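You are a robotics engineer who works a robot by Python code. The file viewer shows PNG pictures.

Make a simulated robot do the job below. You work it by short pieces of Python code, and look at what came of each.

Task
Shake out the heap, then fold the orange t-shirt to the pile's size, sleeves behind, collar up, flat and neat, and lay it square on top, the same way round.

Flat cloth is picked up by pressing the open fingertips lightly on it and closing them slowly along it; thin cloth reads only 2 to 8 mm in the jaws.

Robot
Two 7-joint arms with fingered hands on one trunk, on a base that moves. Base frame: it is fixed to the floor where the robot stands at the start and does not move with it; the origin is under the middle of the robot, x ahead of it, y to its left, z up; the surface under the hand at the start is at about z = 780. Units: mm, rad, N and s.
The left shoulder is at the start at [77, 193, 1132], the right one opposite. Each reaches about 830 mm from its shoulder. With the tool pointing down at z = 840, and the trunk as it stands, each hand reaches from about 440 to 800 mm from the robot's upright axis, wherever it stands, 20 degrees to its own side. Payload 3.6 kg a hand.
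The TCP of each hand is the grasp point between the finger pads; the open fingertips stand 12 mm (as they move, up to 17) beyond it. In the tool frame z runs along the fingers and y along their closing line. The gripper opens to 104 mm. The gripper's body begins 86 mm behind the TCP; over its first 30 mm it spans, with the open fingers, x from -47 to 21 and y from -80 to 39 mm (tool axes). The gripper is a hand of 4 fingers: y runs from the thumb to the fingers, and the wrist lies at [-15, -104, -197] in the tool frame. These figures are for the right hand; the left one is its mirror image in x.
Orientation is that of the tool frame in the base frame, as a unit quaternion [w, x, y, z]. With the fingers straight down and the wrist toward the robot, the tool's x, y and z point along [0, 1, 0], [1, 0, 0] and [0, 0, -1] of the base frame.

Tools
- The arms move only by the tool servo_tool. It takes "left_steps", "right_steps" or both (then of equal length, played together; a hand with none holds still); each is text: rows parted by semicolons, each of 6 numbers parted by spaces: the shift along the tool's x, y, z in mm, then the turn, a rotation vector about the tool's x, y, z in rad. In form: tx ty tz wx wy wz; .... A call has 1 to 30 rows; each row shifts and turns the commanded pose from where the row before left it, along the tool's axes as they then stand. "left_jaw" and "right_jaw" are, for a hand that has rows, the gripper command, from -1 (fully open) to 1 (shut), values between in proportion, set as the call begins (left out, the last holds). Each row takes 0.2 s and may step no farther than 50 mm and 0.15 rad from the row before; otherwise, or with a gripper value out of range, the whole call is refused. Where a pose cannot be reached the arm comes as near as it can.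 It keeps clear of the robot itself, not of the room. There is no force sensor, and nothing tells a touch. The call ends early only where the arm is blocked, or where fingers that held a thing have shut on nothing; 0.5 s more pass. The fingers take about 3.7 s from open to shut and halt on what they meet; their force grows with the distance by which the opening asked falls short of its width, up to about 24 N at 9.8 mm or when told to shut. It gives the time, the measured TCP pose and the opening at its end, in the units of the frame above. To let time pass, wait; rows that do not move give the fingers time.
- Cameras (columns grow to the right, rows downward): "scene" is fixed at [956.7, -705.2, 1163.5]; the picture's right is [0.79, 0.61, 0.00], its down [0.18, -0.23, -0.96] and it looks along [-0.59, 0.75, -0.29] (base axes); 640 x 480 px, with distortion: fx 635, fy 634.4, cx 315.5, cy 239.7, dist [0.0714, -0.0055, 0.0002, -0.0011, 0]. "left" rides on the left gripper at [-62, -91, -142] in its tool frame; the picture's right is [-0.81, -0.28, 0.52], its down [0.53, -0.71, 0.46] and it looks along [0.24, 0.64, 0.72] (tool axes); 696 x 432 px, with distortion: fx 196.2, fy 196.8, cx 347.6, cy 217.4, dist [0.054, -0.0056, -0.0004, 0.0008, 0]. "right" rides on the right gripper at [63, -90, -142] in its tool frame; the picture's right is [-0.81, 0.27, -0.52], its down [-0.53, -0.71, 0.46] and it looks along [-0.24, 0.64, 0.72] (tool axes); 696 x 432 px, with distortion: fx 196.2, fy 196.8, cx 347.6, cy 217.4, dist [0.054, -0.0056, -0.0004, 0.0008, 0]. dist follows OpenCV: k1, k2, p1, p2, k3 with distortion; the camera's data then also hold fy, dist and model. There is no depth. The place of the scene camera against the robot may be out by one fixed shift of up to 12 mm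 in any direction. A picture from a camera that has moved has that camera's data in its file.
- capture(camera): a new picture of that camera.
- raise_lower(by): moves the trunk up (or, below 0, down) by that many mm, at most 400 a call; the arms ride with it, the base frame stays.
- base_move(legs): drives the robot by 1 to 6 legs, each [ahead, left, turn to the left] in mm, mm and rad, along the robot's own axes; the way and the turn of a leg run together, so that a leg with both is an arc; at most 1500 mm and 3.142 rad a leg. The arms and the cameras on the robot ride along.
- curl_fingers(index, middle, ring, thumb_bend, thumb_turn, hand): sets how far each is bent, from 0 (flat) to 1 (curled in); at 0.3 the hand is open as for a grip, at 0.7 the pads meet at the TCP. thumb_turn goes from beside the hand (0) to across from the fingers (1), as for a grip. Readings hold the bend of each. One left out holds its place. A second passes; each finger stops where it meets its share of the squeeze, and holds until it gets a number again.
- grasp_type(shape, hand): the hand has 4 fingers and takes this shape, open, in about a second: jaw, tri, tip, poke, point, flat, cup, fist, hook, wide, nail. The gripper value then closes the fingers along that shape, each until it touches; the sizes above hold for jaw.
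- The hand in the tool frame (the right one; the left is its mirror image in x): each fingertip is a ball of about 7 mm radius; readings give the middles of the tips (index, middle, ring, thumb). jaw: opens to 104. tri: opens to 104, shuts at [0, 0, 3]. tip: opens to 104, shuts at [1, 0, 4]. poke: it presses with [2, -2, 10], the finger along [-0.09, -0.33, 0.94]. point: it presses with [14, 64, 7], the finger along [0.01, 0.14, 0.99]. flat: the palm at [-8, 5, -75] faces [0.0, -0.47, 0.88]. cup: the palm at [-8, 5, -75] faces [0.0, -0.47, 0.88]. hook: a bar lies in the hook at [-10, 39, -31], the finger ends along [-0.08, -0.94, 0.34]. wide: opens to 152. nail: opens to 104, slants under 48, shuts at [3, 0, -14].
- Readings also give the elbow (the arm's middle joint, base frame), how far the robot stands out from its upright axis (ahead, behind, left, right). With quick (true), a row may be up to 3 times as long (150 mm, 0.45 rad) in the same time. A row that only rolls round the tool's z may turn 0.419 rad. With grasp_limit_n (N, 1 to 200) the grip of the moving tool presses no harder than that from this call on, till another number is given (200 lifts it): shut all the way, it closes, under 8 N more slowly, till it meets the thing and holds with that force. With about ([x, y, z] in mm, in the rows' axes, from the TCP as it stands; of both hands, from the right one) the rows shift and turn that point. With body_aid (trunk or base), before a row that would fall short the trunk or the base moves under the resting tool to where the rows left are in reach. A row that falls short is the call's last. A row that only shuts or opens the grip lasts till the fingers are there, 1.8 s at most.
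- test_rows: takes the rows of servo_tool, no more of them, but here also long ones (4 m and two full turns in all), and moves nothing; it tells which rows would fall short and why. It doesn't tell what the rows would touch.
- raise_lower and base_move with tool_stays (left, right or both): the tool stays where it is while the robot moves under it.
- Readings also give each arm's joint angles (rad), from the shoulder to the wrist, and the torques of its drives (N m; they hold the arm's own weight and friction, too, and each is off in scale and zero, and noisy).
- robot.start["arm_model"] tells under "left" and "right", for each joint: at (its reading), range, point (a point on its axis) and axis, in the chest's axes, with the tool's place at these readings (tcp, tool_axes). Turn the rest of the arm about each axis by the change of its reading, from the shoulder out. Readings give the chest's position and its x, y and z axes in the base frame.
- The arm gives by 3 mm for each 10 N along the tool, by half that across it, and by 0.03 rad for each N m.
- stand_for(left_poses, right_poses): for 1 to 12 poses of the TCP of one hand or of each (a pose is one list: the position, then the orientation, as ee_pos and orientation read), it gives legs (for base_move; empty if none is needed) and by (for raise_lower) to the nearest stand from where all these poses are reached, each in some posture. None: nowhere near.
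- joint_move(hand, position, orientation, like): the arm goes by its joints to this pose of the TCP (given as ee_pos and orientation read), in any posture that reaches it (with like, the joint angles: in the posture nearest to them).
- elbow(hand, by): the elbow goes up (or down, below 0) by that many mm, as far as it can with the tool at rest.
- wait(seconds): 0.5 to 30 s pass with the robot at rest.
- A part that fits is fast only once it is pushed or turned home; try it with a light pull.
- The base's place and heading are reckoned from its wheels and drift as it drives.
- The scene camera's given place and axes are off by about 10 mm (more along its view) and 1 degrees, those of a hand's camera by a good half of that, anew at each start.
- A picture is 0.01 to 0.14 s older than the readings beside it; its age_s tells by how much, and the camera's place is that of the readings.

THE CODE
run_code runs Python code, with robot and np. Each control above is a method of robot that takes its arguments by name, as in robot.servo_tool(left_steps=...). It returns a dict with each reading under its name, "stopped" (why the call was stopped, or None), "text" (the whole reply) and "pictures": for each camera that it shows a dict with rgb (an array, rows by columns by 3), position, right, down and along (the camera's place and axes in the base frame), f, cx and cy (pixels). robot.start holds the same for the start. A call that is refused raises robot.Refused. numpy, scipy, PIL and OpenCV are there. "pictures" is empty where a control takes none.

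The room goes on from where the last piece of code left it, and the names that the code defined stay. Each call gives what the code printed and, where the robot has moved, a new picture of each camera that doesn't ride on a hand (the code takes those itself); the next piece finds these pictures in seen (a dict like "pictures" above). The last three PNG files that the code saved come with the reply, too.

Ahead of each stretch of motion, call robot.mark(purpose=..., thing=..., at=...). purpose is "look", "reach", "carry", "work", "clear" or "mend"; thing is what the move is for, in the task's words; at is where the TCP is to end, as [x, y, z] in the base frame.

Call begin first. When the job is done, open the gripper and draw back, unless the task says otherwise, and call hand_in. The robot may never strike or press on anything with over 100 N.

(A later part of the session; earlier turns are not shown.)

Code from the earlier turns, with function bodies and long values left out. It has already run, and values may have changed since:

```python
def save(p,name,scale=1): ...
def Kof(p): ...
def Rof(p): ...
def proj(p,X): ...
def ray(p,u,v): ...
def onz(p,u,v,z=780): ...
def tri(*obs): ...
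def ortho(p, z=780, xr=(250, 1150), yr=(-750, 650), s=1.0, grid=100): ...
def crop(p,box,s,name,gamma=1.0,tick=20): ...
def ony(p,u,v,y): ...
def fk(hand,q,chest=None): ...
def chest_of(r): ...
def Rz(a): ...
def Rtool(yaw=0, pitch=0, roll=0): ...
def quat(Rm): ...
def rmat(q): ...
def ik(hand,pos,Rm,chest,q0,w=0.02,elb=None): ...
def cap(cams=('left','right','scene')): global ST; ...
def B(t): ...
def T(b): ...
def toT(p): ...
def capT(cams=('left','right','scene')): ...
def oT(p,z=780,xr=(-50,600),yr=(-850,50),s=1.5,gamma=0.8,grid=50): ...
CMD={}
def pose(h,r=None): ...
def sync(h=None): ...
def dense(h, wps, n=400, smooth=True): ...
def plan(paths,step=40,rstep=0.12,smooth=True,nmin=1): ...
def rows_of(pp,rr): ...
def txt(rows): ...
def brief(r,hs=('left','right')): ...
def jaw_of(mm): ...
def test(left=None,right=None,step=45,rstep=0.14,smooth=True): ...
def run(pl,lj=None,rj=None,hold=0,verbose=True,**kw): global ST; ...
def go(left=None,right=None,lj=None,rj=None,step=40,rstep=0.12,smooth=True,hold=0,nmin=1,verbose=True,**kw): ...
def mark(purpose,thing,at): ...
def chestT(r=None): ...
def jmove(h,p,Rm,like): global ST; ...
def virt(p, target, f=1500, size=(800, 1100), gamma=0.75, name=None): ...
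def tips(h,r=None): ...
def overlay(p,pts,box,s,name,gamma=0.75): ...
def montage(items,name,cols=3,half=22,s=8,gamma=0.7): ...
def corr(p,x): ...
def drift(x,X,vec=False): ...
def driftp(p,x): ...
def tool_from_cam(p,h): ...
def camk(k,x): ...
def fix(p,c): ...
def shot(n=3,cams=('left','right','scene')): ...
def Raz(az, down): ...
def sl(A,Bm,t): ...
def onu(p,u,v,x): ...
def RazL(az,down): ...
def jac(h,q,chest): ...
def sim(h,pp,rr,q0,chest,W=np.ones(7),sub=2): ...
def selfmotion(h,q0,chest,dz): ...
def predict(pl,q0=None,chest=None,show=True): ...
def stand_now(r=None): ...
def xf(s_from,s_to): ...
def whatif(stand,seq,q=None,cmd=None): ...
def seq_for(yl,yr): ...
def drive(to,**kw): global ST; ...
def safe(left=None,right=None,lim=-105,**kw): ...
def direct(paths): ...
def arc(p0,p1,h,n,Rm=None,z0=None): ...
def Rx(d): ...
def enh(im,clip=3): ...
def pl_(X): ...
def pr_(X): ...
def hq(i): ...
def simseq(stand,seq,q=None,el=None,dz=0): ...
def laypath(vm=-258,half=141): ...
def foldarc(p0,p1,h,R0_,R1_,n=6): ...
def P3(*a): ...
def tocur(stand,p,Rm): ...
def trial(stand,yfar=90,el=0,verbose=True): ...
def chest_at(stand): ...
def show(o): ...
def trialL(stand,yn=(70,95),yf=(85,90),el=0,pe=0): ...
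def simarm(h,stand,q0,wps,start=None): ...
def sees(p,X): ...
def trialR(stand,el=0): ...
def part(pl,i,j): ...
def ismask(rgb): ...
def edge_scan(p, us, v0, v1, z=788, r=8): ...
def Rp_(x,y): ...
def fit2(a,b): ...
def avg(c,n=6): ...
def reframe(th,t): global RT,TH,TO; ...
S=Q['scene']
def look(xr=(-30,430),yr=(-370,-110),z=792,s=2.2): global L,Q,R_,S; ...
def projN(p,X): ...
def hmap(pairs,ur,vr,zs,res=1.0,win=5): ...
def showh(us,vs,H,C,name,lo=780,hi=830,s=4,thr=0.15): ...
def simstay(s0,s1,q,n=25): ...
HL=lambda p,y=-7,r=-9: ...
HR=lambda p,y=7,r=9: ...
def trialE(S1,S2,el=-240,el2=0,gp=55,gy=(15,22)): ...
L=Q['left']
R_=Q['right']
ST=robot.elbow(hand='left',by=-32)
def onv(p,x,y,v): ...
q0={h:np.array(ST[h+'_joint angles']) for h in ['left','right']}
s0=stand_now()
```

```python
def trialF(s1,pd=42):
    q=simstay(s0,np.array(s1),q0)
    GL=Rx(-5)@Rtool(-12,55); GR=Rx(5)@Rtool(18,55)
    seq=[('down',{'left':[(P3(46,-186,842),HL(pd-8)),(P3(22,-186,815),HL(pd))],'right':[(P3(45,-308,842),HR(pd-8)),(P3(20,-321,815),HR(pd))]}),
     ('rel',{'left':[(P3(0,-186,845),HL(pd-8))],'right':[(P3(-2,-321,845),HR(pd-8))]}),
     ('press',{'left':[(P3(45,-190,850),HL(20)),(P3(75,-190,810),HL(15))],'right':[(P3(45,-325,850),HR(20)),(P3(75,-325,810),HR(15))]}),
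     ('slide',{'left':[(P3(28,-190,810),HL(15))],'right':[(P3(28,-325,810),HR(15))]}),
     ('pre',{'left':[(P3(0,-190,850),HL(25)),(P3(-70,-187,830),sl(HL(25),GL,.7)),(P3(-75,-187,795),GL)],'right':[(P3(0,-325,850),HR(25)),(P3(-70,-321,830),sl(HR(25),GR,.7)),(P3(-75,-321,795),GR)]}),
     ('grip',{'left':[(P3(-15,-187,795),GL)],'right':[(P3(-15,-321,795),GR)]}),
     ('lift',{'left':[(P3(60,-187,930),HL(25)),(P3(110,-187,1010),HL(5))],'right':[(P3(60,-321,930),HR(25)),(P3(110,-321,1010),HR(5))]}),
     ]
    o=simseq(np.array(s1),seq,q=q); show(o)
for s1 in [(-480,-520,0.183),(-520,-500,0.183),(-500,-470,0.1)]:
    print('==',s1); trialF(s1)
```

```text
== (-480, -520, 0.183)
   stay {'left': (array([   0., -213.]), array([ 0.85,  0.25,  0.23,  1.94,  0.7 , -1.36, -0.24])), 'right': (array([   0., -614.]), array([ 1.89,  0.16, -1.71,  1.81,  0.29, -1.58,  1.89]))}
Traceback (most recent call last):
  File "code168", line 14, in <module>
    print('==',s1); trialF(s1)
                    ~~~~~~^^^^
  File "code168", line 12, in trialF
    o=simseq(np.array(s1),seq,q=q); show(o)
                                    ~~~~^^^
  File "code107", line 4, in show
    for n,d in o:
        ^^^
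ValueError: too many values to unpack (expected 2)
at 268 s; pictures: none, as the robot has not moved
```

```python
def trialF(s1,pd=42):
    q=simstay(s0,np.array(s1),q0)
    GL=Rx(-5)@Rtool(-12,55); GR=Rx(5)@Rtool(18,55)
    seq=[('down',{'left':[(P3(46,-186,842),HL(pd-8)),(P3(22,-186,815),HL(pd))],'right':[(P3(45,-308,842),HR(pd-8)),(P3(20,-321,815),HR(pd))]}),
     ('rel',{'left':[(P3(0,-186,845),HL(pd-8))],'right':[(P3(-2,-321,845),HR(pd-8))]}),
     ('press',{'left':[(P3(45,-190,850),HL(20)),(P3(75,-190,810),HL(15))],'right':[(P3(45,-325,850),HR(20)),(P3(75,-325,810),HR(15))]}),
     ('slide',{'left':[(P3(28,-190,810),HL(15))],'right':[(P3(28,-325,810),HR(15))]}),
     ('pre',{'left':[(P3(0,-190,850),HL(25)),(P3(-70,-187,830),sl(HL(25),GL,.7)),(P3(-75,-187,795),GL)],'right':[(P3(0,-325,850),HR(25)),(P3(-70,-321,830),sl(HR(25),GR,.7)),(P3(-75,-321,795),GR)]}),
     ('grip',{'left':[(P3(-15,-187,795),GL)],'right':[(P3(-15,-321,795),GR)]}),
     ('lift',{'left':[(P3(60,-187,930),HL(25)),(P3(110,-187,1010),HL(5))],'right':[(P3(60,-321,930),HR(25)),(P3(110,-321,1010),HR(5))]}),
     ]
    o=simseq(np.array(s1),seq,q=q); show(o[0])
for s1 in [(-480,-520,0.183),(-520,-500,0.183),(-500,-470,0.1)]:
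    print('==',s1); trialF(s1)
```

```text
== (-480, -520, 0.183)
   stay {'left': (array([   0., -213.]), array([ 0.85,  0.25,  0.23,  1.94,  0.7 , -1.36, -0.24])), 'right': (array([   0., -614.]), array([ 1.89,  0.16, -1.71,  1.81,  0.29, -1.58,  1.89]))}
    down left {'err': 0.0, 'ev': -229, 'wv': -129, 'ez': 824, 'wr': 486, 'er': 256, 'q': [0.5, 0.12, 0.34, 1.88, 1.09, -0.79, -0.76]}
    down right {'err': 0.0, 'ev': -622, 'wv': -364, 'ez': 1000, 'wr': 329, 'er': 398, 'q': [1.71, 0.02, -2.01, 1.67, -0.2, -1.78, 2.15]}
    rel left {'err': 0.0, 'ev': -251, 'wv': -131, 'ez': 825, 'wr': 483, 'er': 263, 'q': [0.52, 0.17, 0.35, 2.05, 0.9, -1.02, -0.48]}
    rel right {'err': 0.0, 'ev': -628, 'wv': -374, 'ez': 1010, 'wr': 319, 'er': 405, 'q': [1.76, 0.06, -1.9, 1.84, -0.05, -1.81, 2.06]}
    press left {'err': 0.0, 'ev': -217, 'wv': -131, 'ez': 833, 'wr': 500, 'er': 294, 'q': [0.88, 0.23, 0.14, 1.68, 0.65, -1.23, -0.32]}
    press right {'err': 0.0, 'ev': -648, 'wv': -380, 'ez': 1031, 'wr': 344, 'er': 423, 'q': [1.8, 0.17, -1.74, 1.6, 0.3, -1.34, 1.85]}
    slide left {'err': 0.0, 'ev': -218, 'wv': -131, 'ez': 844, 'wr': 529, 'er': 321, 'q': [0.74, 0.25, 0.2, 1.86, 0.69, -1.28, -0.3]}
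    slide right {'err': 0.0, 'ev': -663, 'wv': -383, 'ez': 1027, 'wr': 384, 'er': 428, 'q': [1.78, 0.16, -1.76, 1.74, 0.26, -1.48, 1.91]}
    pre left {'err': 0.0, 'ev': -223, 'wv': -124, 'ez': 828, 'wr': 440, 'er': 214, 'q': [0.23, 0.02, 0.52, 1.89, 1.76, -0.88, -1.45]}
    pre right {'err': 0.0, 'ev': -620, 'wv': -383, 'ez': 934, 'wr': 229, 'er': 359, 'q': [1.46, 0.0, -2.14, 1.7, -0.7, -1.91, 2.01]}
    grip left {'err': 0.0, 'ev': -292, 'wv': -124, 'ez': 821, 'wr': 454, 'er': 220, 'q': [0.39, 0.05, 0.44, 1.77, 1.67, -0.81, -1.42]}
    grip right {'err': 0.0, 'ev': -635, 'wv': -406, 'ez': 942, 'wr': 256, 'er': 370, 'q': [1.53, 0.06, -2.09, 1.63, -0.65, -1.76, 2.08]}
    lift left {'err': 0.0, 'ev': -162, 'wv': -125, 'ez': 825, 'wr': 478, 'er': 259, 'q': [1.48, 0.37, -0.08, 1.52, 0.71, -1.71, -0.02]}
    lift right {'err': 0.0, 'ev': -651, 'wv': -378, 'ez': 971, 'wr': 300, 'er': 398, 'q': [2.0, 0.14, -1.24, 1.48, 0.73, -1.55, 1.32]}
== (-520, -500, 0.183)
   stay {'left': (array([   0., -204.]), array([ 0.94,  0.2 ,  0.15,  1.83,  0.62, -1.31, -0.23])), 'right': (array([   0., -616.]), array([ 1.89,  0.24, -1.68,  1.76,  0.29, -1.47,  1.83]))}
    down left {'err': 0.0, 'ev': -217, 'wv': -129, 'ez': 826, 'wr': 497, 'er': 266, 'q': [0.59, 0.12, 0.23, 1.8, 1.0, -0.71, -0.69]}
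    down right {'err': 0.0, 'ev': -633, 'wv': -364, 'ez': 998, 'wr': 357, 'er': 412, 'q': [1.69, 0.12, -1.95, 1.65, -0.25, -1.66, 2.11]}
    rel left {'err': 0.0, 'ev': -234, 'wv': -131, 'ez': 827, 'wr': 493, 'er': 270, 'q': [0.61, 0.15, 0.25, 1.96, 0.8, -0.97, -0.43]}
    rel right {'err': 0.0, 'ev': -640, 'wv': -374, 'ez': 1008, 'wr': 347, 'er': 420, 'q': [1.76, 0.16, -1.85, 1.82, -0.08, -1.69, 2.01]}
    press left {'err': 0.0, 'ev': -208, 'wv': -131, 'ez': 837, 'wr': 512, 'er': 298, 'q': [0.98, 0.18, 0.08, 1.55, 0.59, -1.18, -0.31]}
    press right {'err': 0.0, 'ev': -657, 'wv': -380, 'ez': 1031, 'wr': 374, 'er': 436, 'q': [1.8, 0.23, -1.71, 1.52, 0.31, -1.22, 1.78]}
    slide left {'err': 0.0, 'ev': -209, 'wv': -131, 'ez': 851, 'wr': 543, 'er': 325, 'q': [0.84, 0.21, 0.12, 1.75, 0.61, -1.24, -0.28]}
    slide right {'err': 0.0, 'ev': -665, 'wv': -383, 'ez': 1029, 'wr': 416, 'er': 439, 'q': [1.78, 0.24, -1.73, 1.69, 0.27, -1.37, 1.85]}
    pre left {'err': 0.0, 'ev': -213, 'wv': -124, 'ez': 826, 'wr': 441, 'er': 229, 'q': [0.28, 0.08, 0.37, 1.85, 1.74, -0.72, -1.44]}
    pre right {'err': 0.0, 'ev': -613, 'wv': -383, 'ez': 969, 'wr': 257, 'er': 387, 'q': [1.61, 0.03, -2.24, 1.72, -0.56, -1.9, 2.16]}
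    grip left {'err': 0.0, 'ev': -258, 'wv': -124, 'ez': 822, 'wr': 458, 'er': 236, 'q': [0.45, 0.1, 0.3, 1.7, 1.67, -0.68, -1.42]}
    grip right {'err': 0.0, 'ev': -620, 'wv': -406, 'ez': 977, 'wr': 285, 'er': 396, 'q': [1.67, 0.08, -2.21, 1.61, -0.53, -1.74, 2.23]}
    lift left {'err': 0.0, 'ev': -163, 'wv': -125, 'ez': 829, 'wr': 486, 'er': 281, 'q': [1.57, 0.28, -0.12, 1.35, 0.63, -1.64, -0.05]}
    lift right {'err': 0.0, 'ev': -637, 'wv': -378, 'ez': 1011, 'wr': 331, 'er': 420, 'q': [2.18, 0.21, -1.5, 1.37, 0.95, -1.31, 1.35]}
== (-500, -470, 0.1)
   stay {'left': (array([   0., -190.]), array([ 0.81,  0.21,  0.22,  2.01,  0.59, -1.35, -0.16])), 'right': (array([   0., -616.]), array([ 1.9 ,  0.22, -1.71,  1.84,  0.28, -1.48,  1.84]))}
    down left {'err': 0.0, 'ev': -204, 'wv': -129, 'ez': 823, 'wr': 461, 'er': 246, 'q': [0.44, 0.11, 0.28, 1.95, 0.95, -0.68, -0.62]}
    down right {'err': 0.0, 'ev': -632, 'wv': -364, 'ez': 997, 'wr': 328, 'er': 411, 'q': [1.7, 0.11, -1.99, 1.73, -0.28, -1.68, 2.11]}
    rel left {'err': 0.0, 'ev': -222, 'wv': -131, 'ez': 823, 'wr': 457, 'er': 247, 'q': [0.47, 0.13, 0.32, 2.12, 0.76, -0.97, -0.37]}
    rel right {'err': 0.0, 'ev': -638, 'wv': -374, 'ez': 1007, 'wr': 319, 'er': 418, 'q': [1.76, 0.15, -1.89, 1.9, -0.11, -1.71, 2.01]}
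    press left {'err': 0.0, 'ev': -195, 'wv': -131, 'ez': 828, 'wr': 476, 'er': 275, 'q': [0.84, 0.19, 0.15, 1.75, 0.55, -1.23, -0.24]}
    press right {'err': 0.0, 'ev': -656, 'wv': -380, 'ez': 1030, 'wr': 346, 'er': 434, 'q': [1.81, 0.22, -1.74, 1.61, 0.29, -1.24, 1.79]}
    slide left {'err': 0.0, 'ev': -196, 'wv': -131, 'ez': 837, 'wr': 508, 'er': 302, 'q': [0.7, 0.2, 0.2, 1.93, 0.58, -1.27, -0.22]}
    slide right {'err': 0.0, 'ev': -665, 'wv': -383, 'ez': 1030, 'wr': 389, 'er': 438, 'q': [1.79, 0.22, -1.76, 1.77, 0.25, -1.38, 1.86]}
    pre left {'err': 0.0, 'ev': -200, 'wv': -124, 'ez': 825, 'wr': 405, 'er': 222, 'q': [0.12, 0.06, 0.4, 1.97, 1.82, -0.65, -1.51]}
    pre right {'err': 0.0, 'ev': -609, 'wv': -383, 'ez': 968, 'wr': 228, 'er': 384, 'q': [1.61, 0.01, -2.29, 1.79, -0.6, -1.93, 2.15]}
    grip left {'err': 0.0, 'ev': -235, 'wv': -124, 'ez': 826, 'wr': 422, 'er': 228, 'q': [0.29, 0.1, 0.31, 1.84, 1.73, -0.58, -1.44]}
    grip right {'err': 0.0, 'ev': -616, 'wv': -406, 'ez': 977, 'wr': 257, 'er': 393, 'q': [1.67, 0.06, -2.26, 1.69, -0.56, -1.77, 2.23]}
    lift left {'err': 0.1, 'ev': -138, 'wv': -125, 'ez': 831, 'wr': 450, 'er': 286, 'q': [1.46, 0.36, -0.07, 1.59, 0.64, -1.73, 0.06]}
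    lift right {'err': 0.0, 'ev': -634, 'wv': -378, 'ez': 1012, 'wr': 304, 'er': 418, 'q': [2.2, 0.2, -1.51, 1.47, 0.96, -1.31, 1.38]}
at 268 s; pictures: none, as the robot has not moved
```

```python
mark('work','fold the orange t-shirt in half',P3(21,-253,815))
r=drive((-520,-500,0.183),tool_stays='both')
print(stand_now())
for h in ['left','right']: print(pose(h)[0], CMD[h][0] if isinstance(CMD[h],(tuple,list)) else CMD[h])
look()
```

```text
stand [-5.24817e+02 -4.99746e+02  1.82000e-01] None
left T [  43.5 -186.7  884.5] err [0. 0. 0.] 0.0 open 0.0 elbow [-350. -204.  865.] q [ 0.94  0.2   0.15  1.82  0.62 -1.31 -0.23]
right T [  40.1 -321.4  884.2] err [0. 0. 0.] 0.0 open 0.0 elbow [-109. -667. 1055.] q [ 1.86  0.24 -1.64  1.76  0.26 -1.47  1.8 ]
t 272.5 stopped None trunk [-366.0, 170.0]
[-5.24817347e+02 -4.99745989e+02  1.81654626e-01]
[  43.53382896 -186.74822347  884.5       ] [  43.53382896 -186.74822347  884.5       ]
[  40.07560267 -321.44187837  884.2       ] [  40.07560267 -321.44187837  884.2       ]
at 273 s; pictures: scene, top.png, lr.png
```

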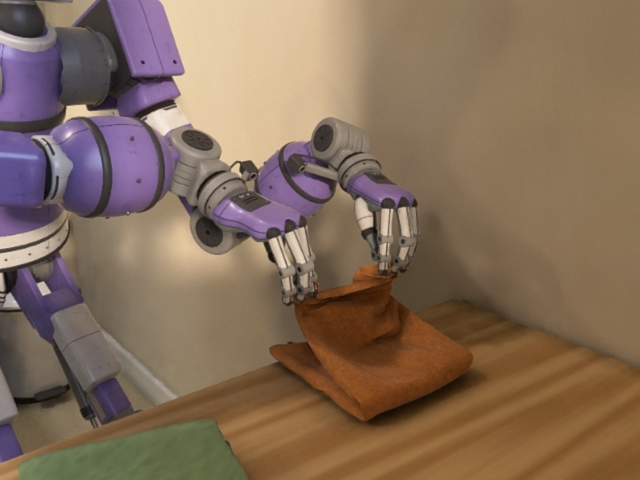

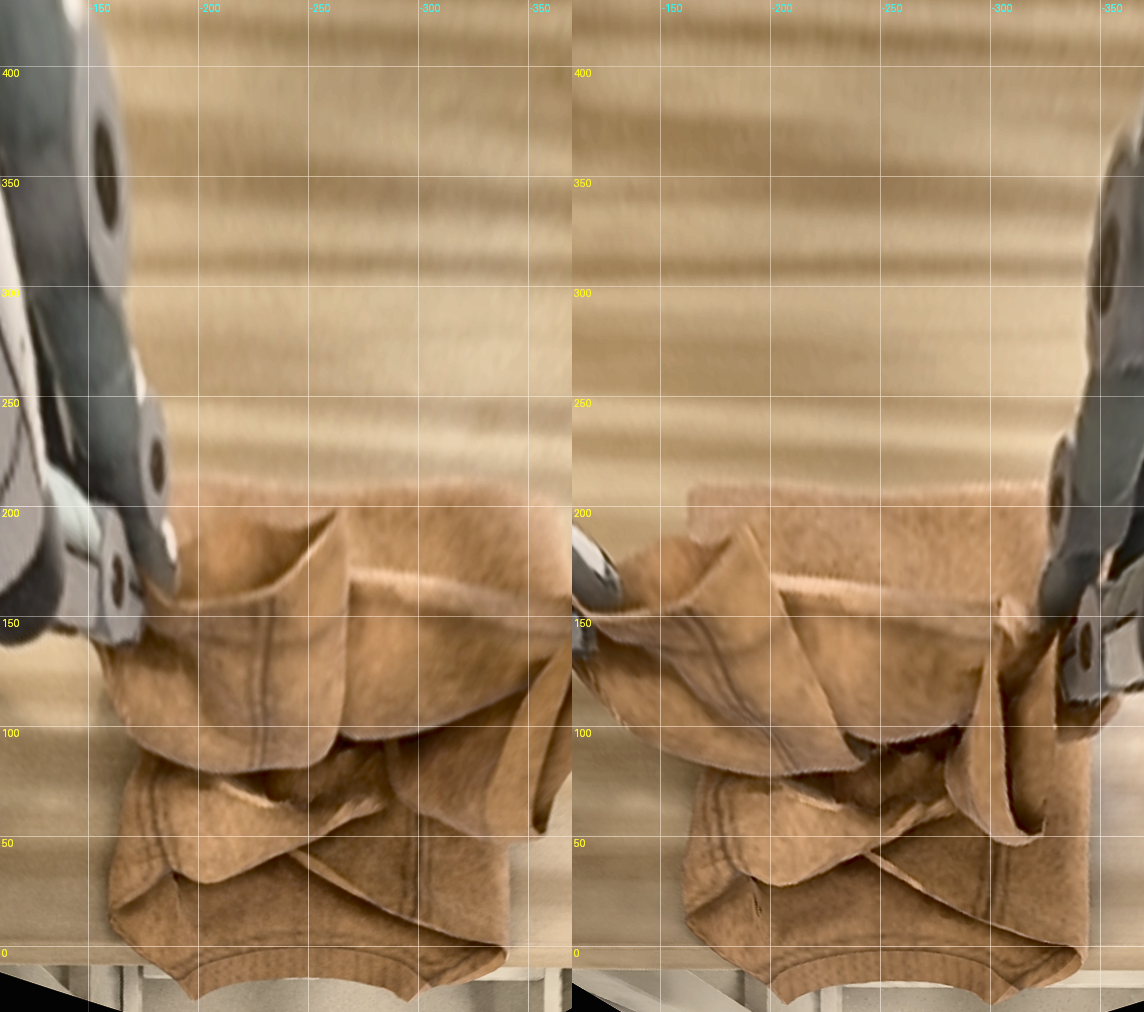

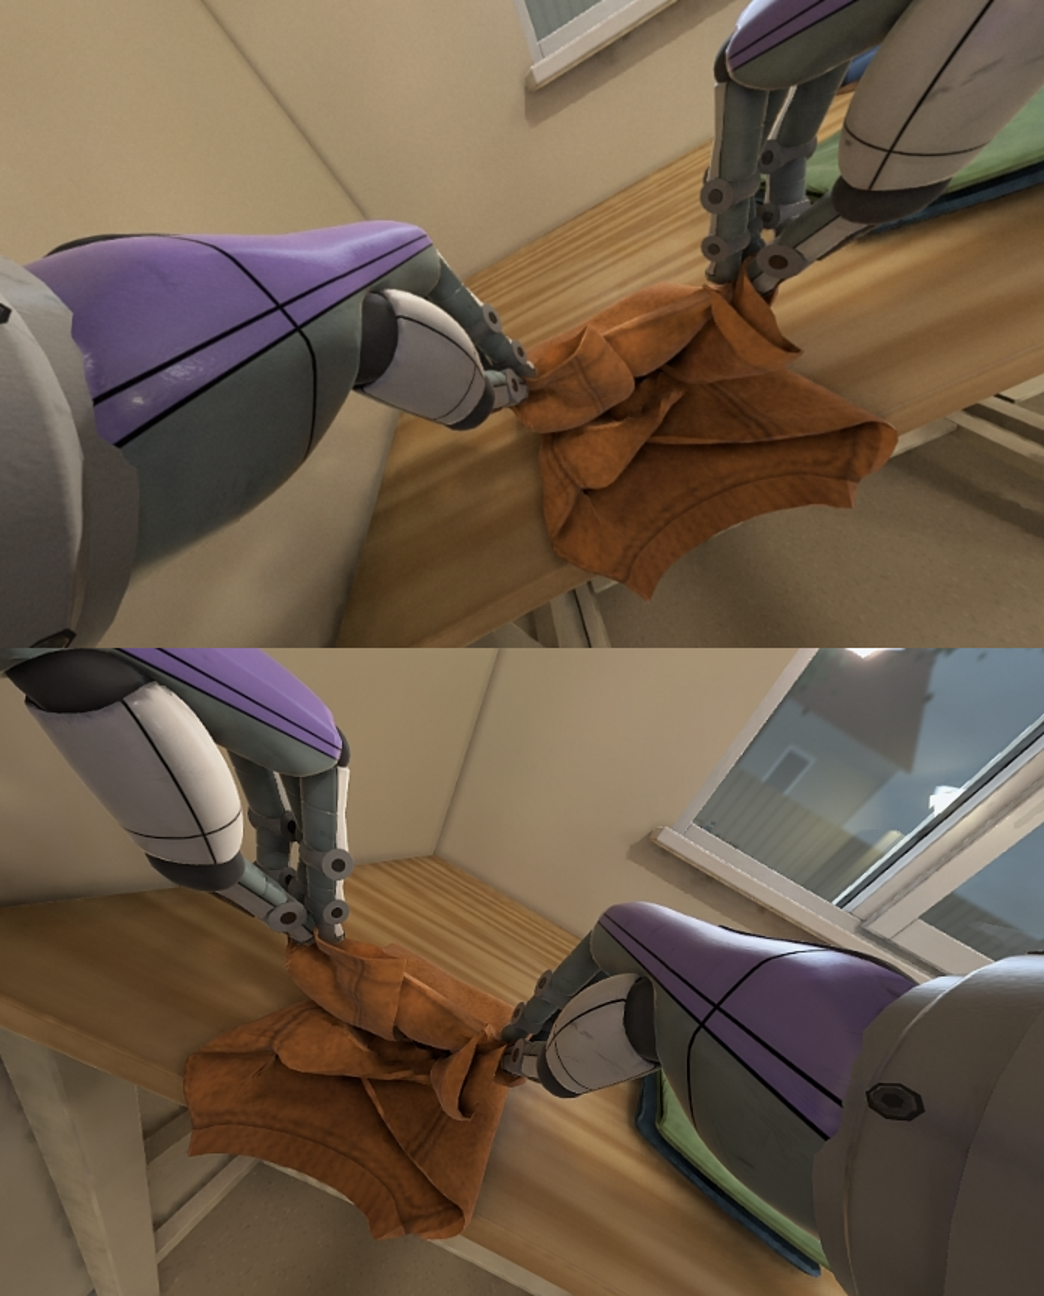

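```python
reframe(0,(2.3,0.8)); sync()
pl=safe(left=[(P3(44,-186,843),HL(37))],right=[(P3(44,-309,843),HR(37))],step=15)
r=run(pl)
look()
crop(S,(180,230,540,480),3,'sc.png',0.8)
```

```text
left rows 3 elbow v max -217.0 z min 836.0 end [-407. -237.  836.] wrist v max -130.0 err 0.0 q [ 0.73  0.13  0.22  1.78  0.81 -0.87 -0.51]
right rows 3 elbow v max -638.0 z min 1015.0 end [-127. -638. 1015.] wrist v max -363.0 err 0.0 q [ 1.74  0.14 -1.82  1.62 -0.13 -1.53  1.99]
left T [  44.1 -186.4  843.5] err [ 0.1 -0.4  0.5] 0.003 open 0.0 elbow [-420. -207.  841.] q [ 0.71  0.24  0.12  1.79  0.82 -0.78 -0.39]
right T [  44.4 -309.3  843.1] err [ 0.4 -0.3  0.1] 0.002 open 0.0 elbow [-127. -639. 1016.] q [ 1.74  0.14 -1.82  1.62 -0.13 -1.53  1.99]
t 273.8 stopped None trunk [-366.0, 170.0]
at 274 s; pictures: scene, top.png, lr.png, sc.png
```

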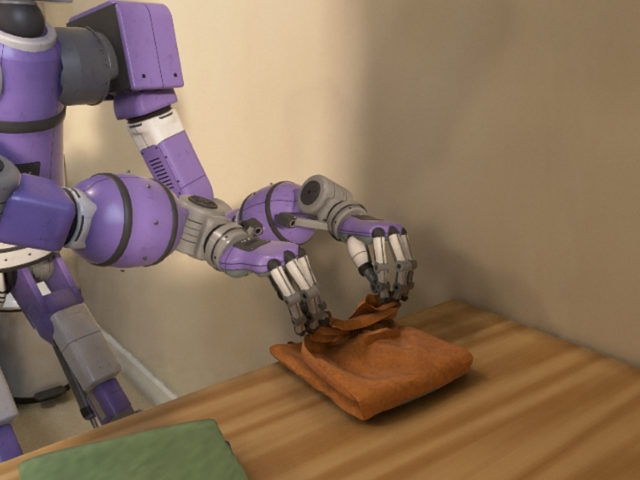

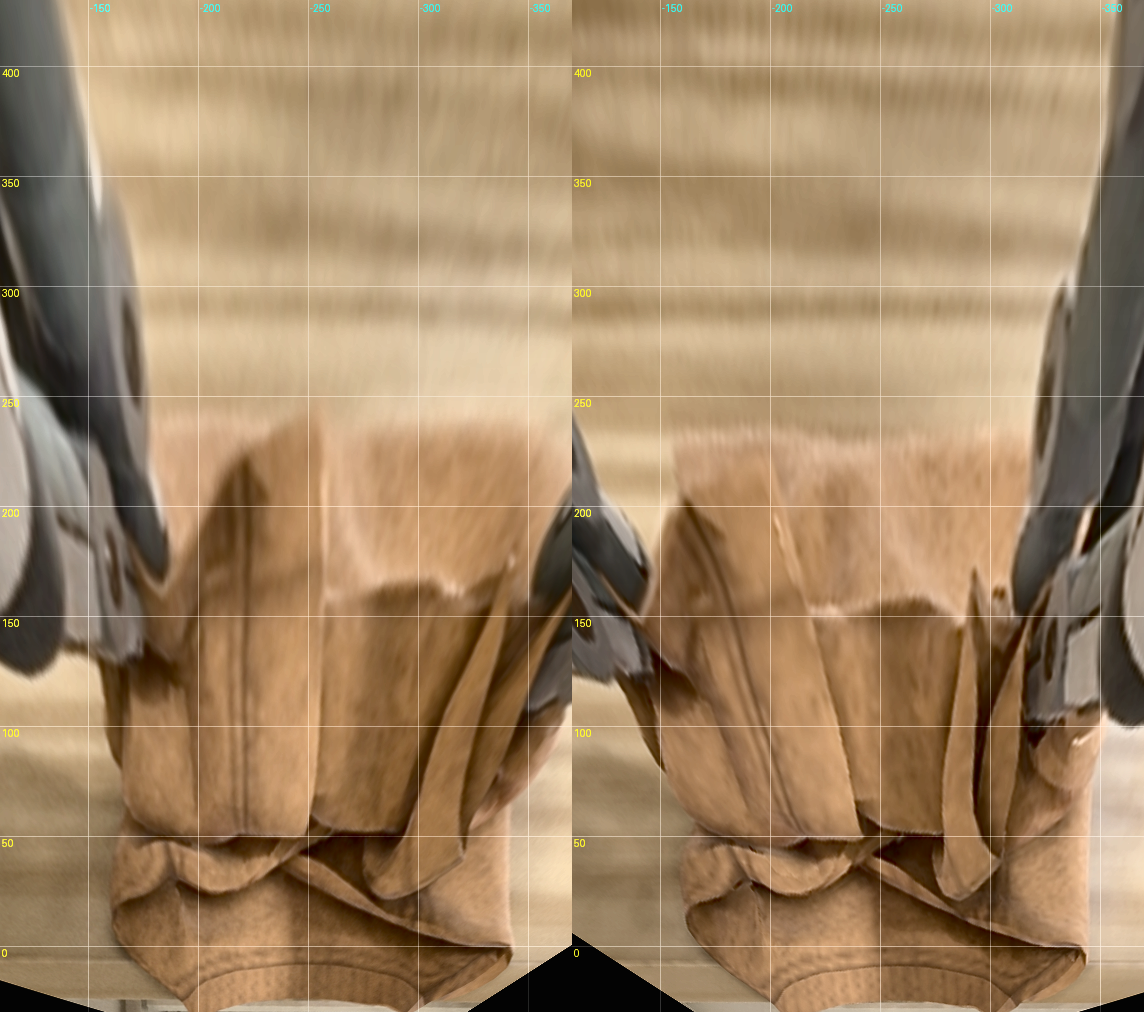

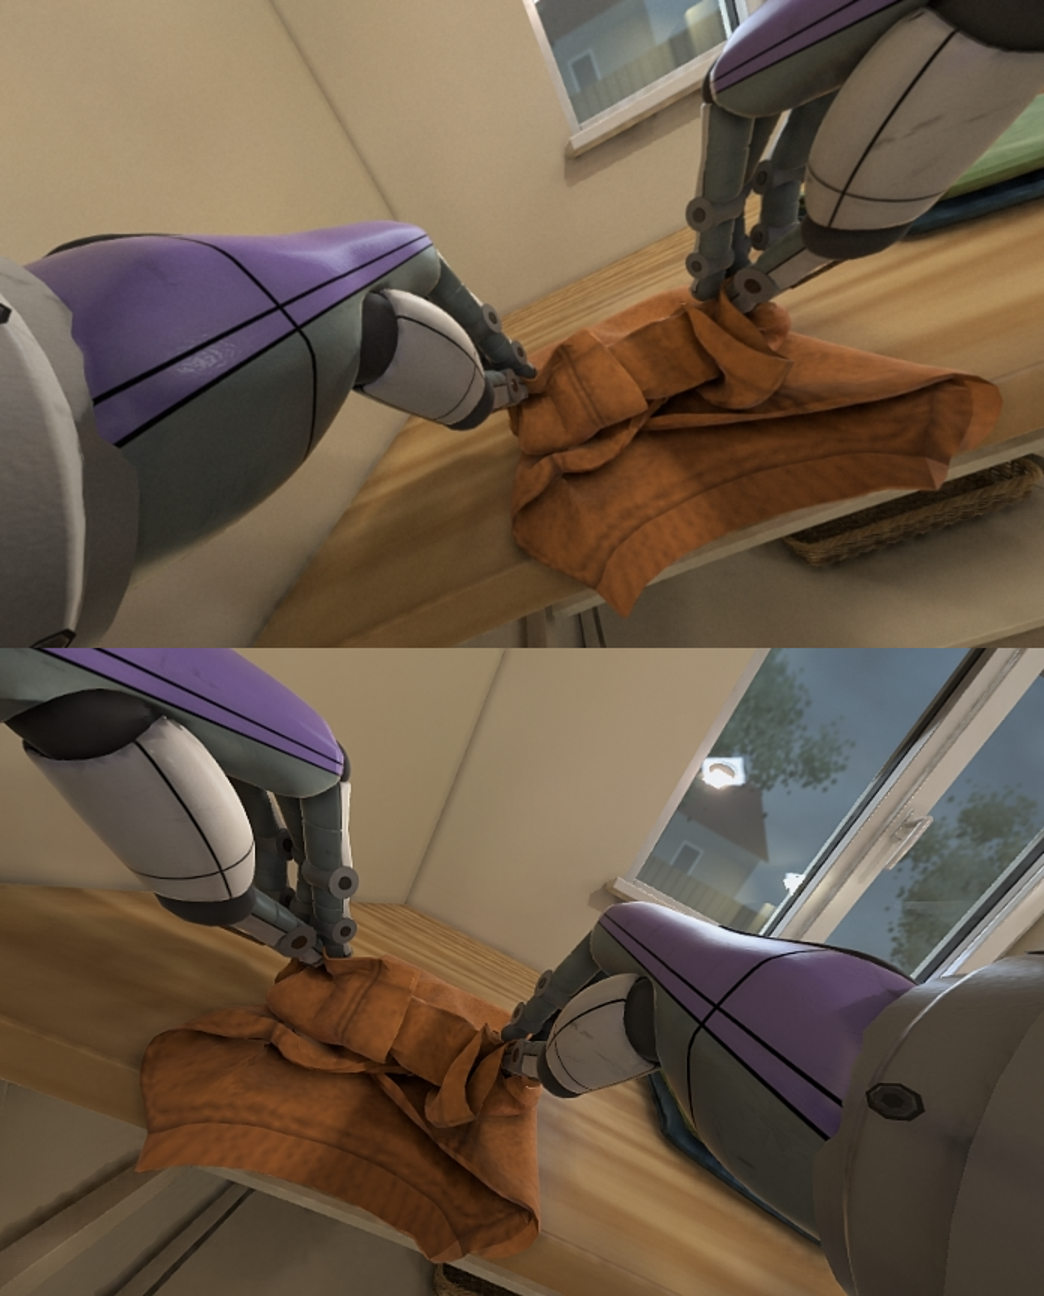

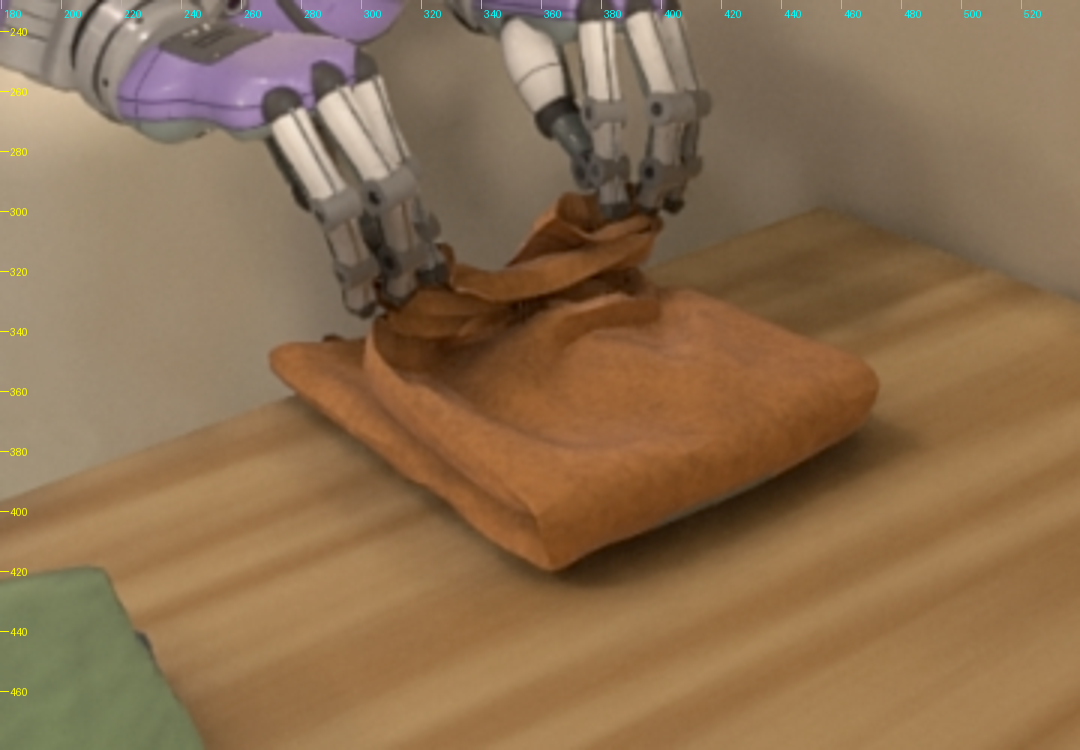

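```python
pl=safe(left=[(P3(29,-186,829),HL(43)),(P3(15,-186,816),HL(47))],right=[(P3(28,-318,829),HR(43)),(P3(13,-323,814),HR(47))],step=12)
r=run(pl)
look(xr=(-60,260))
crop(S,(180,230,540,480),3,'sc.png',0.8)
```

```text
left rows 4 elbow v max -206.0 z min 834.0 end [-476. -206.  834.] wrist v max -133.0 err 0.0 q [ 0.53  0.28  0.09  1.77  1.18 -0.46 -0.71]
right rows 4 elbow v max -631.0 z min 983.0 end [-144. -631.  983.] wrist v max -367.0 err 0.0 q [ 1.64  0.1  -1.96  1.6  -0.37 -1.7   2.11]
left T [  15.3 -186.2  815.5] err [ 0.3 -0.2 -0.5] 0.006 open 0.0 elbow [-476. -204.  834.] q [ 0.53  0.29  0.09  1.77  1.18 -0.46 -0.71]
right T [  13.5 -323.1  813.8] err [ 0.5 -0.1 -0.2] 0.006 open 0.0 elbow [-145. -634.  980.] q [ 1.63  0.11 -1.94  1.6  -0.39 -1.69  2.1 ]
t 275.6 stopped None trunk [-366.0, 170.0]
at 276 s; pictures: scene, top.png, lr.png, sc.png
```

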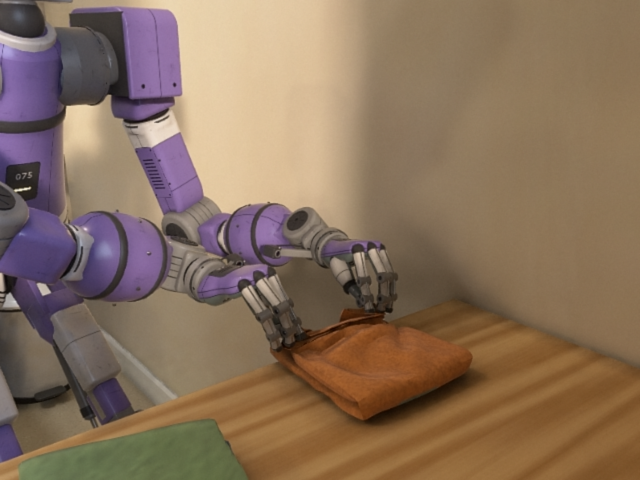

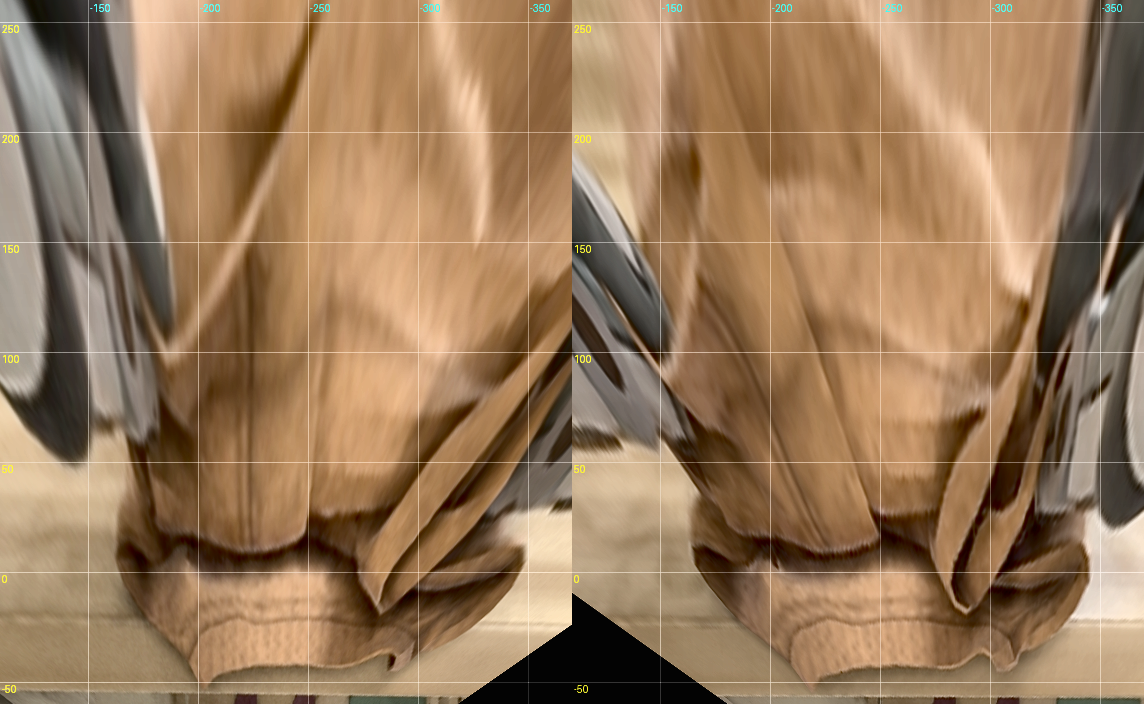

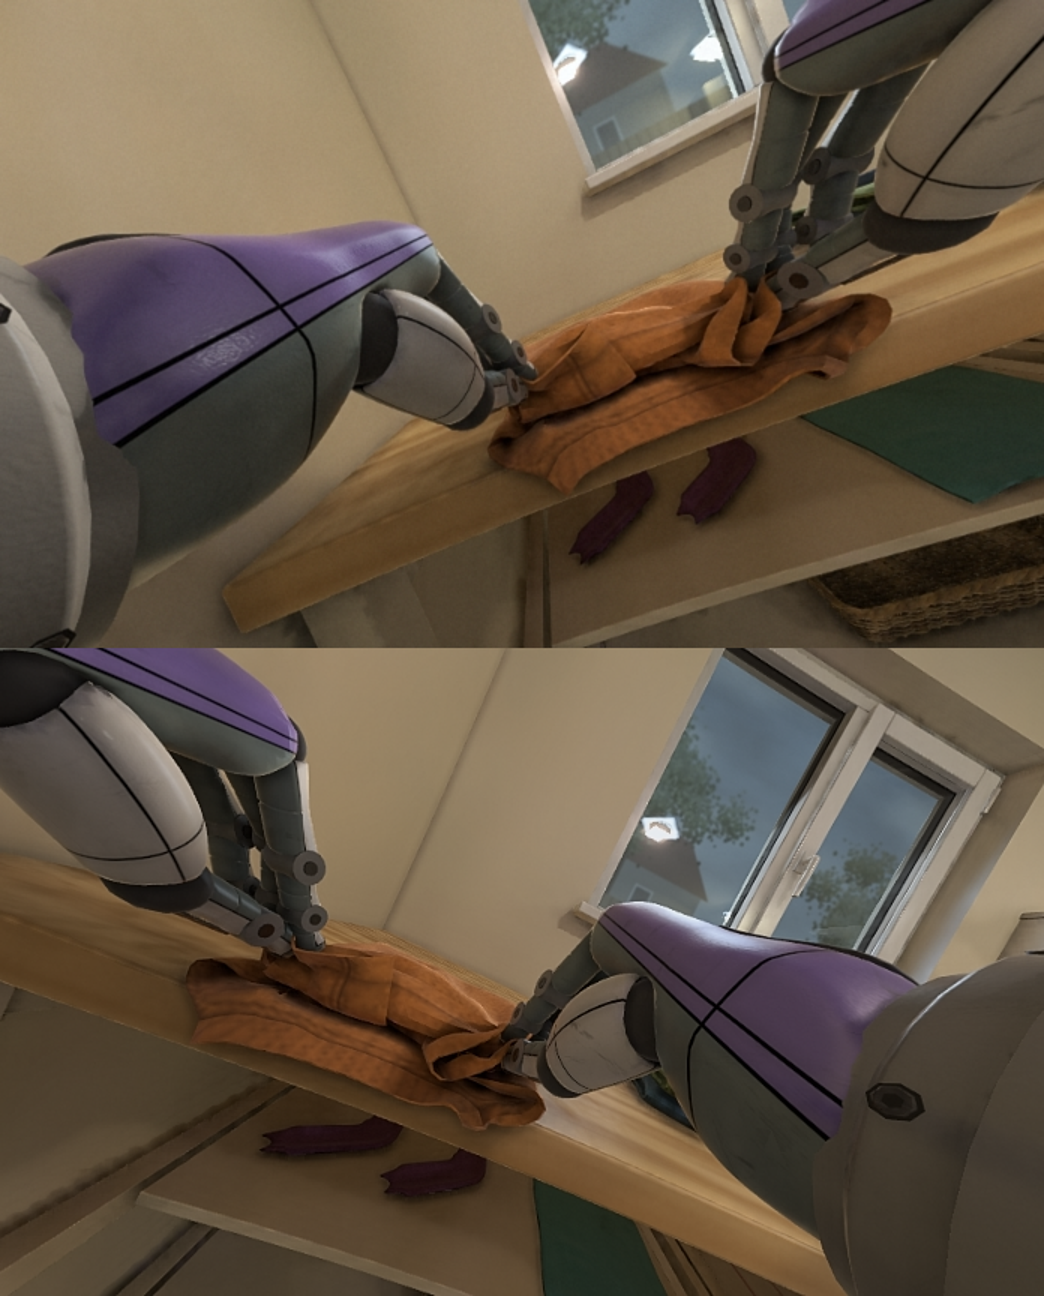

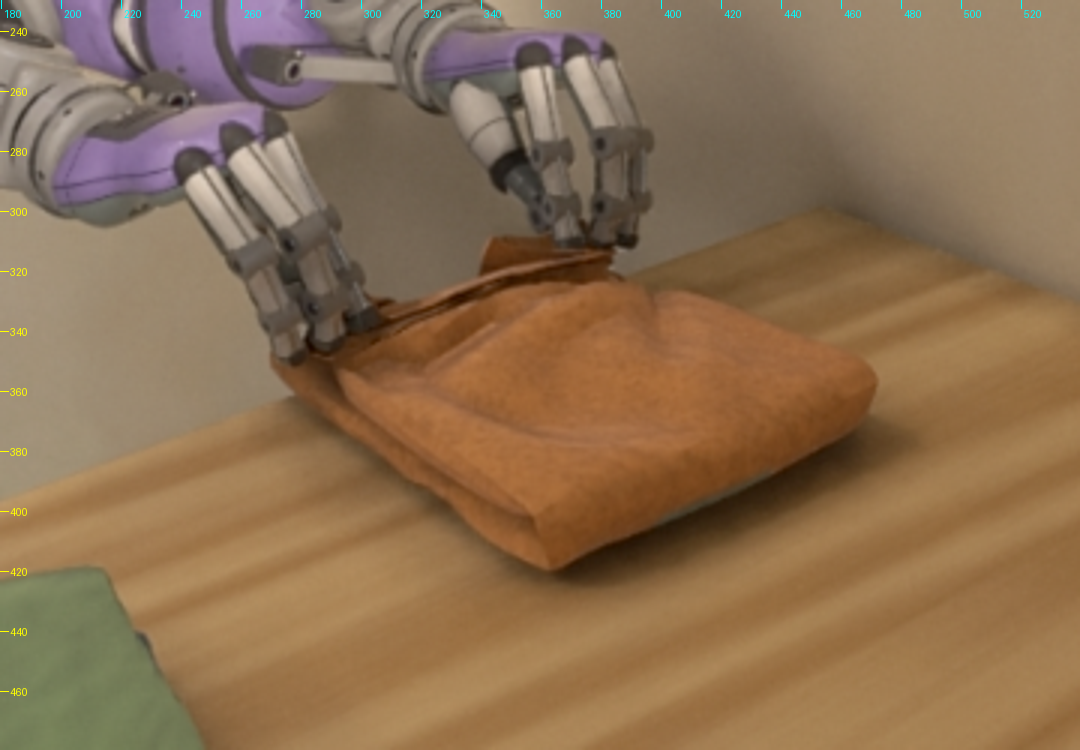

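```python
crop(L,(320,170,610,340),4,'a.png',0.7)
crop(R_,(110,170,400,340),4,'b.png',0.7)
print(tips('left'),tips('right'))
```

```text
[[  18.82929509 -193.69679745  815.40943002]
 [  18.82683149 -175.5830819   813.14595861]
 [  17.65481493 -158.65458927  811.47188731]
 [  13.36676582 -185.85396392  812.23126446]] [[  19.53789304 -316.79372171  815.45014129]
 [  19.60182687 -331.50937198  811.7224678 ]
 [  18.18593173 -350.9920423   809.18459511]
 [  10.0022427  -322.44690903  806.48226274]]
at 276 s; pictures: a.png, b.png
```

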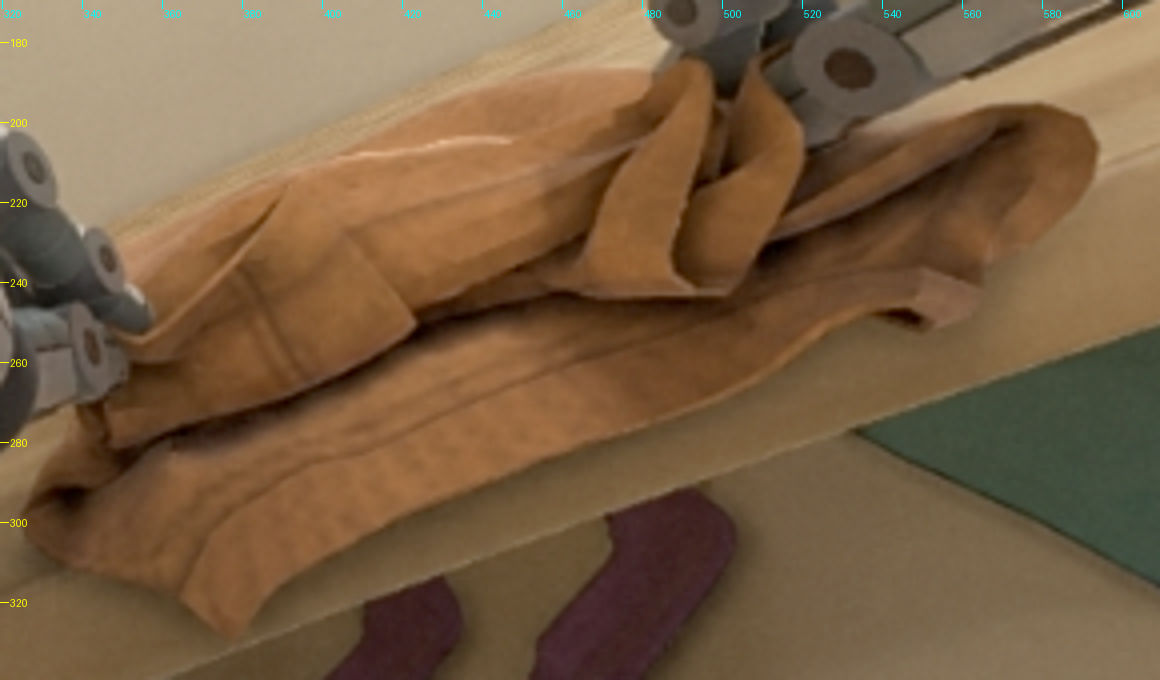

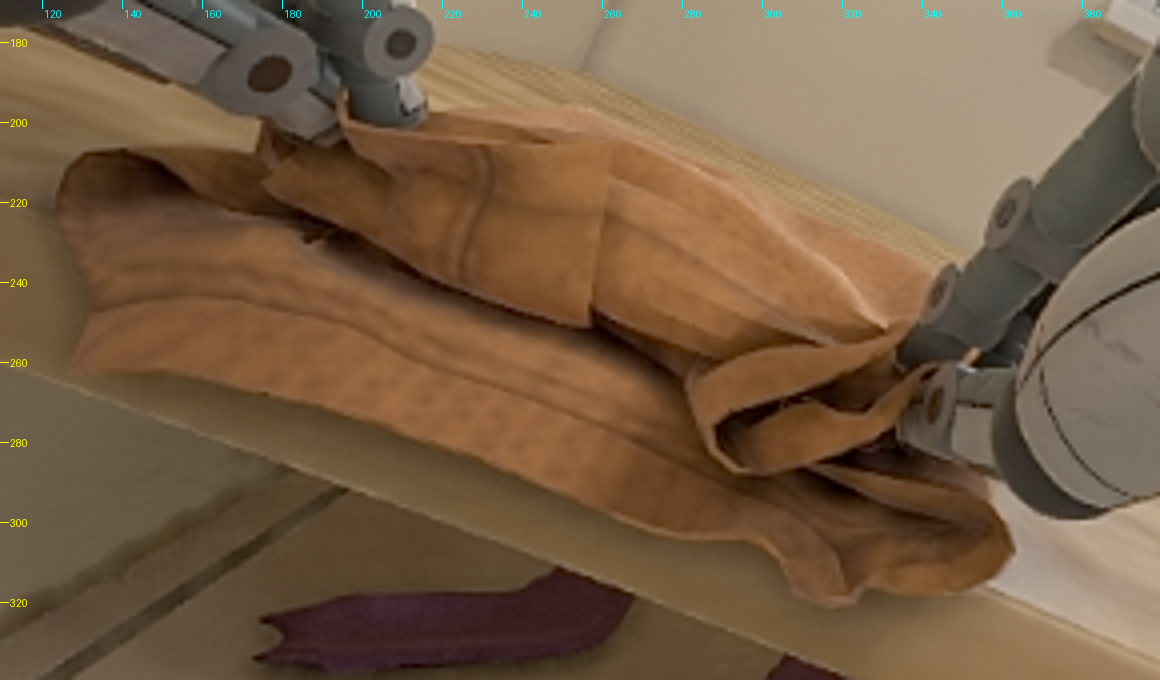

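```python
for n,a,b in [('Rflap tip',(501,243),(296,288)),('Lflap corner',(392,215),(262,205)),('Lflap low',(424,250),(257,251)),('Lseam top',(379,234),(230,206)),('Lseam low',(395,265),(224,241)),('L outer low',(346,280),(175,216)),
 ('neckL',(378,329),(127,262)),('neckR',(552,252),(320,321)),('shL',(326,301),(123,221)),('shR',(594,208),(363,306))]:
    print(n,tri((L,*a),(R_,*b)))
```

```text
Rflap tip (array([  -2.6, -291.3,  784.7]), [0.2, 0.2])
Lflap corner (array([  17.9, -237.5,  828.3]), [0.1, 0.1])
Lflap low (array([  19.5, -249.1,  791.5]), [0.3, 0.3])
Lseam top (array([   3.7, -221.7,  820.7]), [0.5, 0.5])
Lseam low (array([  17.5, -223.1,  789.8]), [0.6, 0.6])
L outer low (array([  24. , -179.7,  791.6]), [1.0, 1.0])
neckL (array([ -22.4, -196.2,  772.5]), [0.2, 0.2])
neckR (array([   4. , -320.4,  764.2]), [0.6, 0.6])
shL (array([   7.2, -162.5,  784.6]), [4.6, 4.6])
shR (array([  -3. , -344.9,  788.5]), [3.7, 3.7])
at 276 s; pictures: none, as the robot has not moved
```

```python
pl=safe(left=[(P3(3,-185,807),HL(47))],right=[(P3(2,-324,807),HR(47))],step=8)
r=run(pl,verbose=False)
mark('clear','the hem of the orange t-shirt',P3(-14,-254,815))
r=go(left=[(None,None)],right=[(None,None)],lj=24,rj=24,verbose=False)
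print(ST['left_opening'],ST['right_opening'])
pl=safe(left=[(P3(-14,-185,811),HL(45)),(P3(-12,-186,840),HL(34)),(P3(25,-190,868),HL(20))],right=[(P3(-15,-324,811),HR(45)),(P3(-13,-324,840),HR(34)),(P3(25,-325,868),HR(20))],step=20)
```

```text
left rows 2 elbow v max -203.0 z min 834.0 end [-489. -203.  835.] wrist v max -135.0 err 0.0 q [ 0.48  0.3   0.09  1.78  1.24 -0.43 -0.76]
right rows 2 elbow v max -632.0 z min 974.0 end [-149. -632.  974.] wrist v max -373.0 err 0.0 q [ 1.61  0.1  -1.95  1.61 -0.4  -1.72  2.11]
24.5 25.4
left rows 5 elbow v max -172.0 z min 834.0 end [-384. -172.  864.] wrist v max -131.0 err 0.0 q [ 0.86  0.34  0.05  1.87  0.68 -1.21 -0.11]
right rows 5 elbow v max -635.0 z min 974.0 end [-118. -671. 1034.] wrist v max -375.0 err 0.0 q [ 1.78  0.25 -1.61  1.78  0.22 -1.5   1.77]
at 278 s; pictures: scene
```

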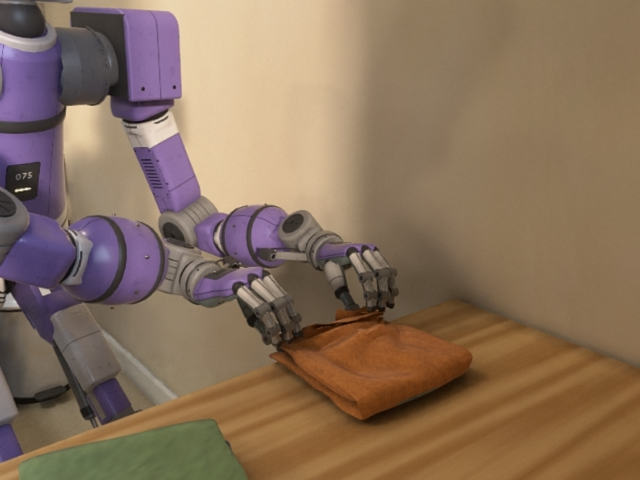

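```python
look(xr=(-60,260))
crop(L,(320,170,610,340),4,'a.png',0.7)
crop(R_,(110,170,400,340),4,'b.png',0.7)
crop(S,(230,270,500,440),4,'sc.png',0.8)
print(tips('left'),tips('right'))
```

```text
[[  17.622611   -191.99590734  819.24205709]
 [  19.88838376 -174.16105074  816.4058336 ]
 [  20.60511884 -156.81325044  816.39507616]
 [  -9.16317438 -186.33639948  790.58282346]] [[  16.86047559 -318.32264681  818.7230949 ]
 [  19.61251649 -334.91973608  816.19863487]
 [  19.46512828 -352.94351666  817.78973831]
 [  -9.70896869 -322.89300209  790.64754534]]
at 278 s; pictures: a.png, b.png, sc.png
```

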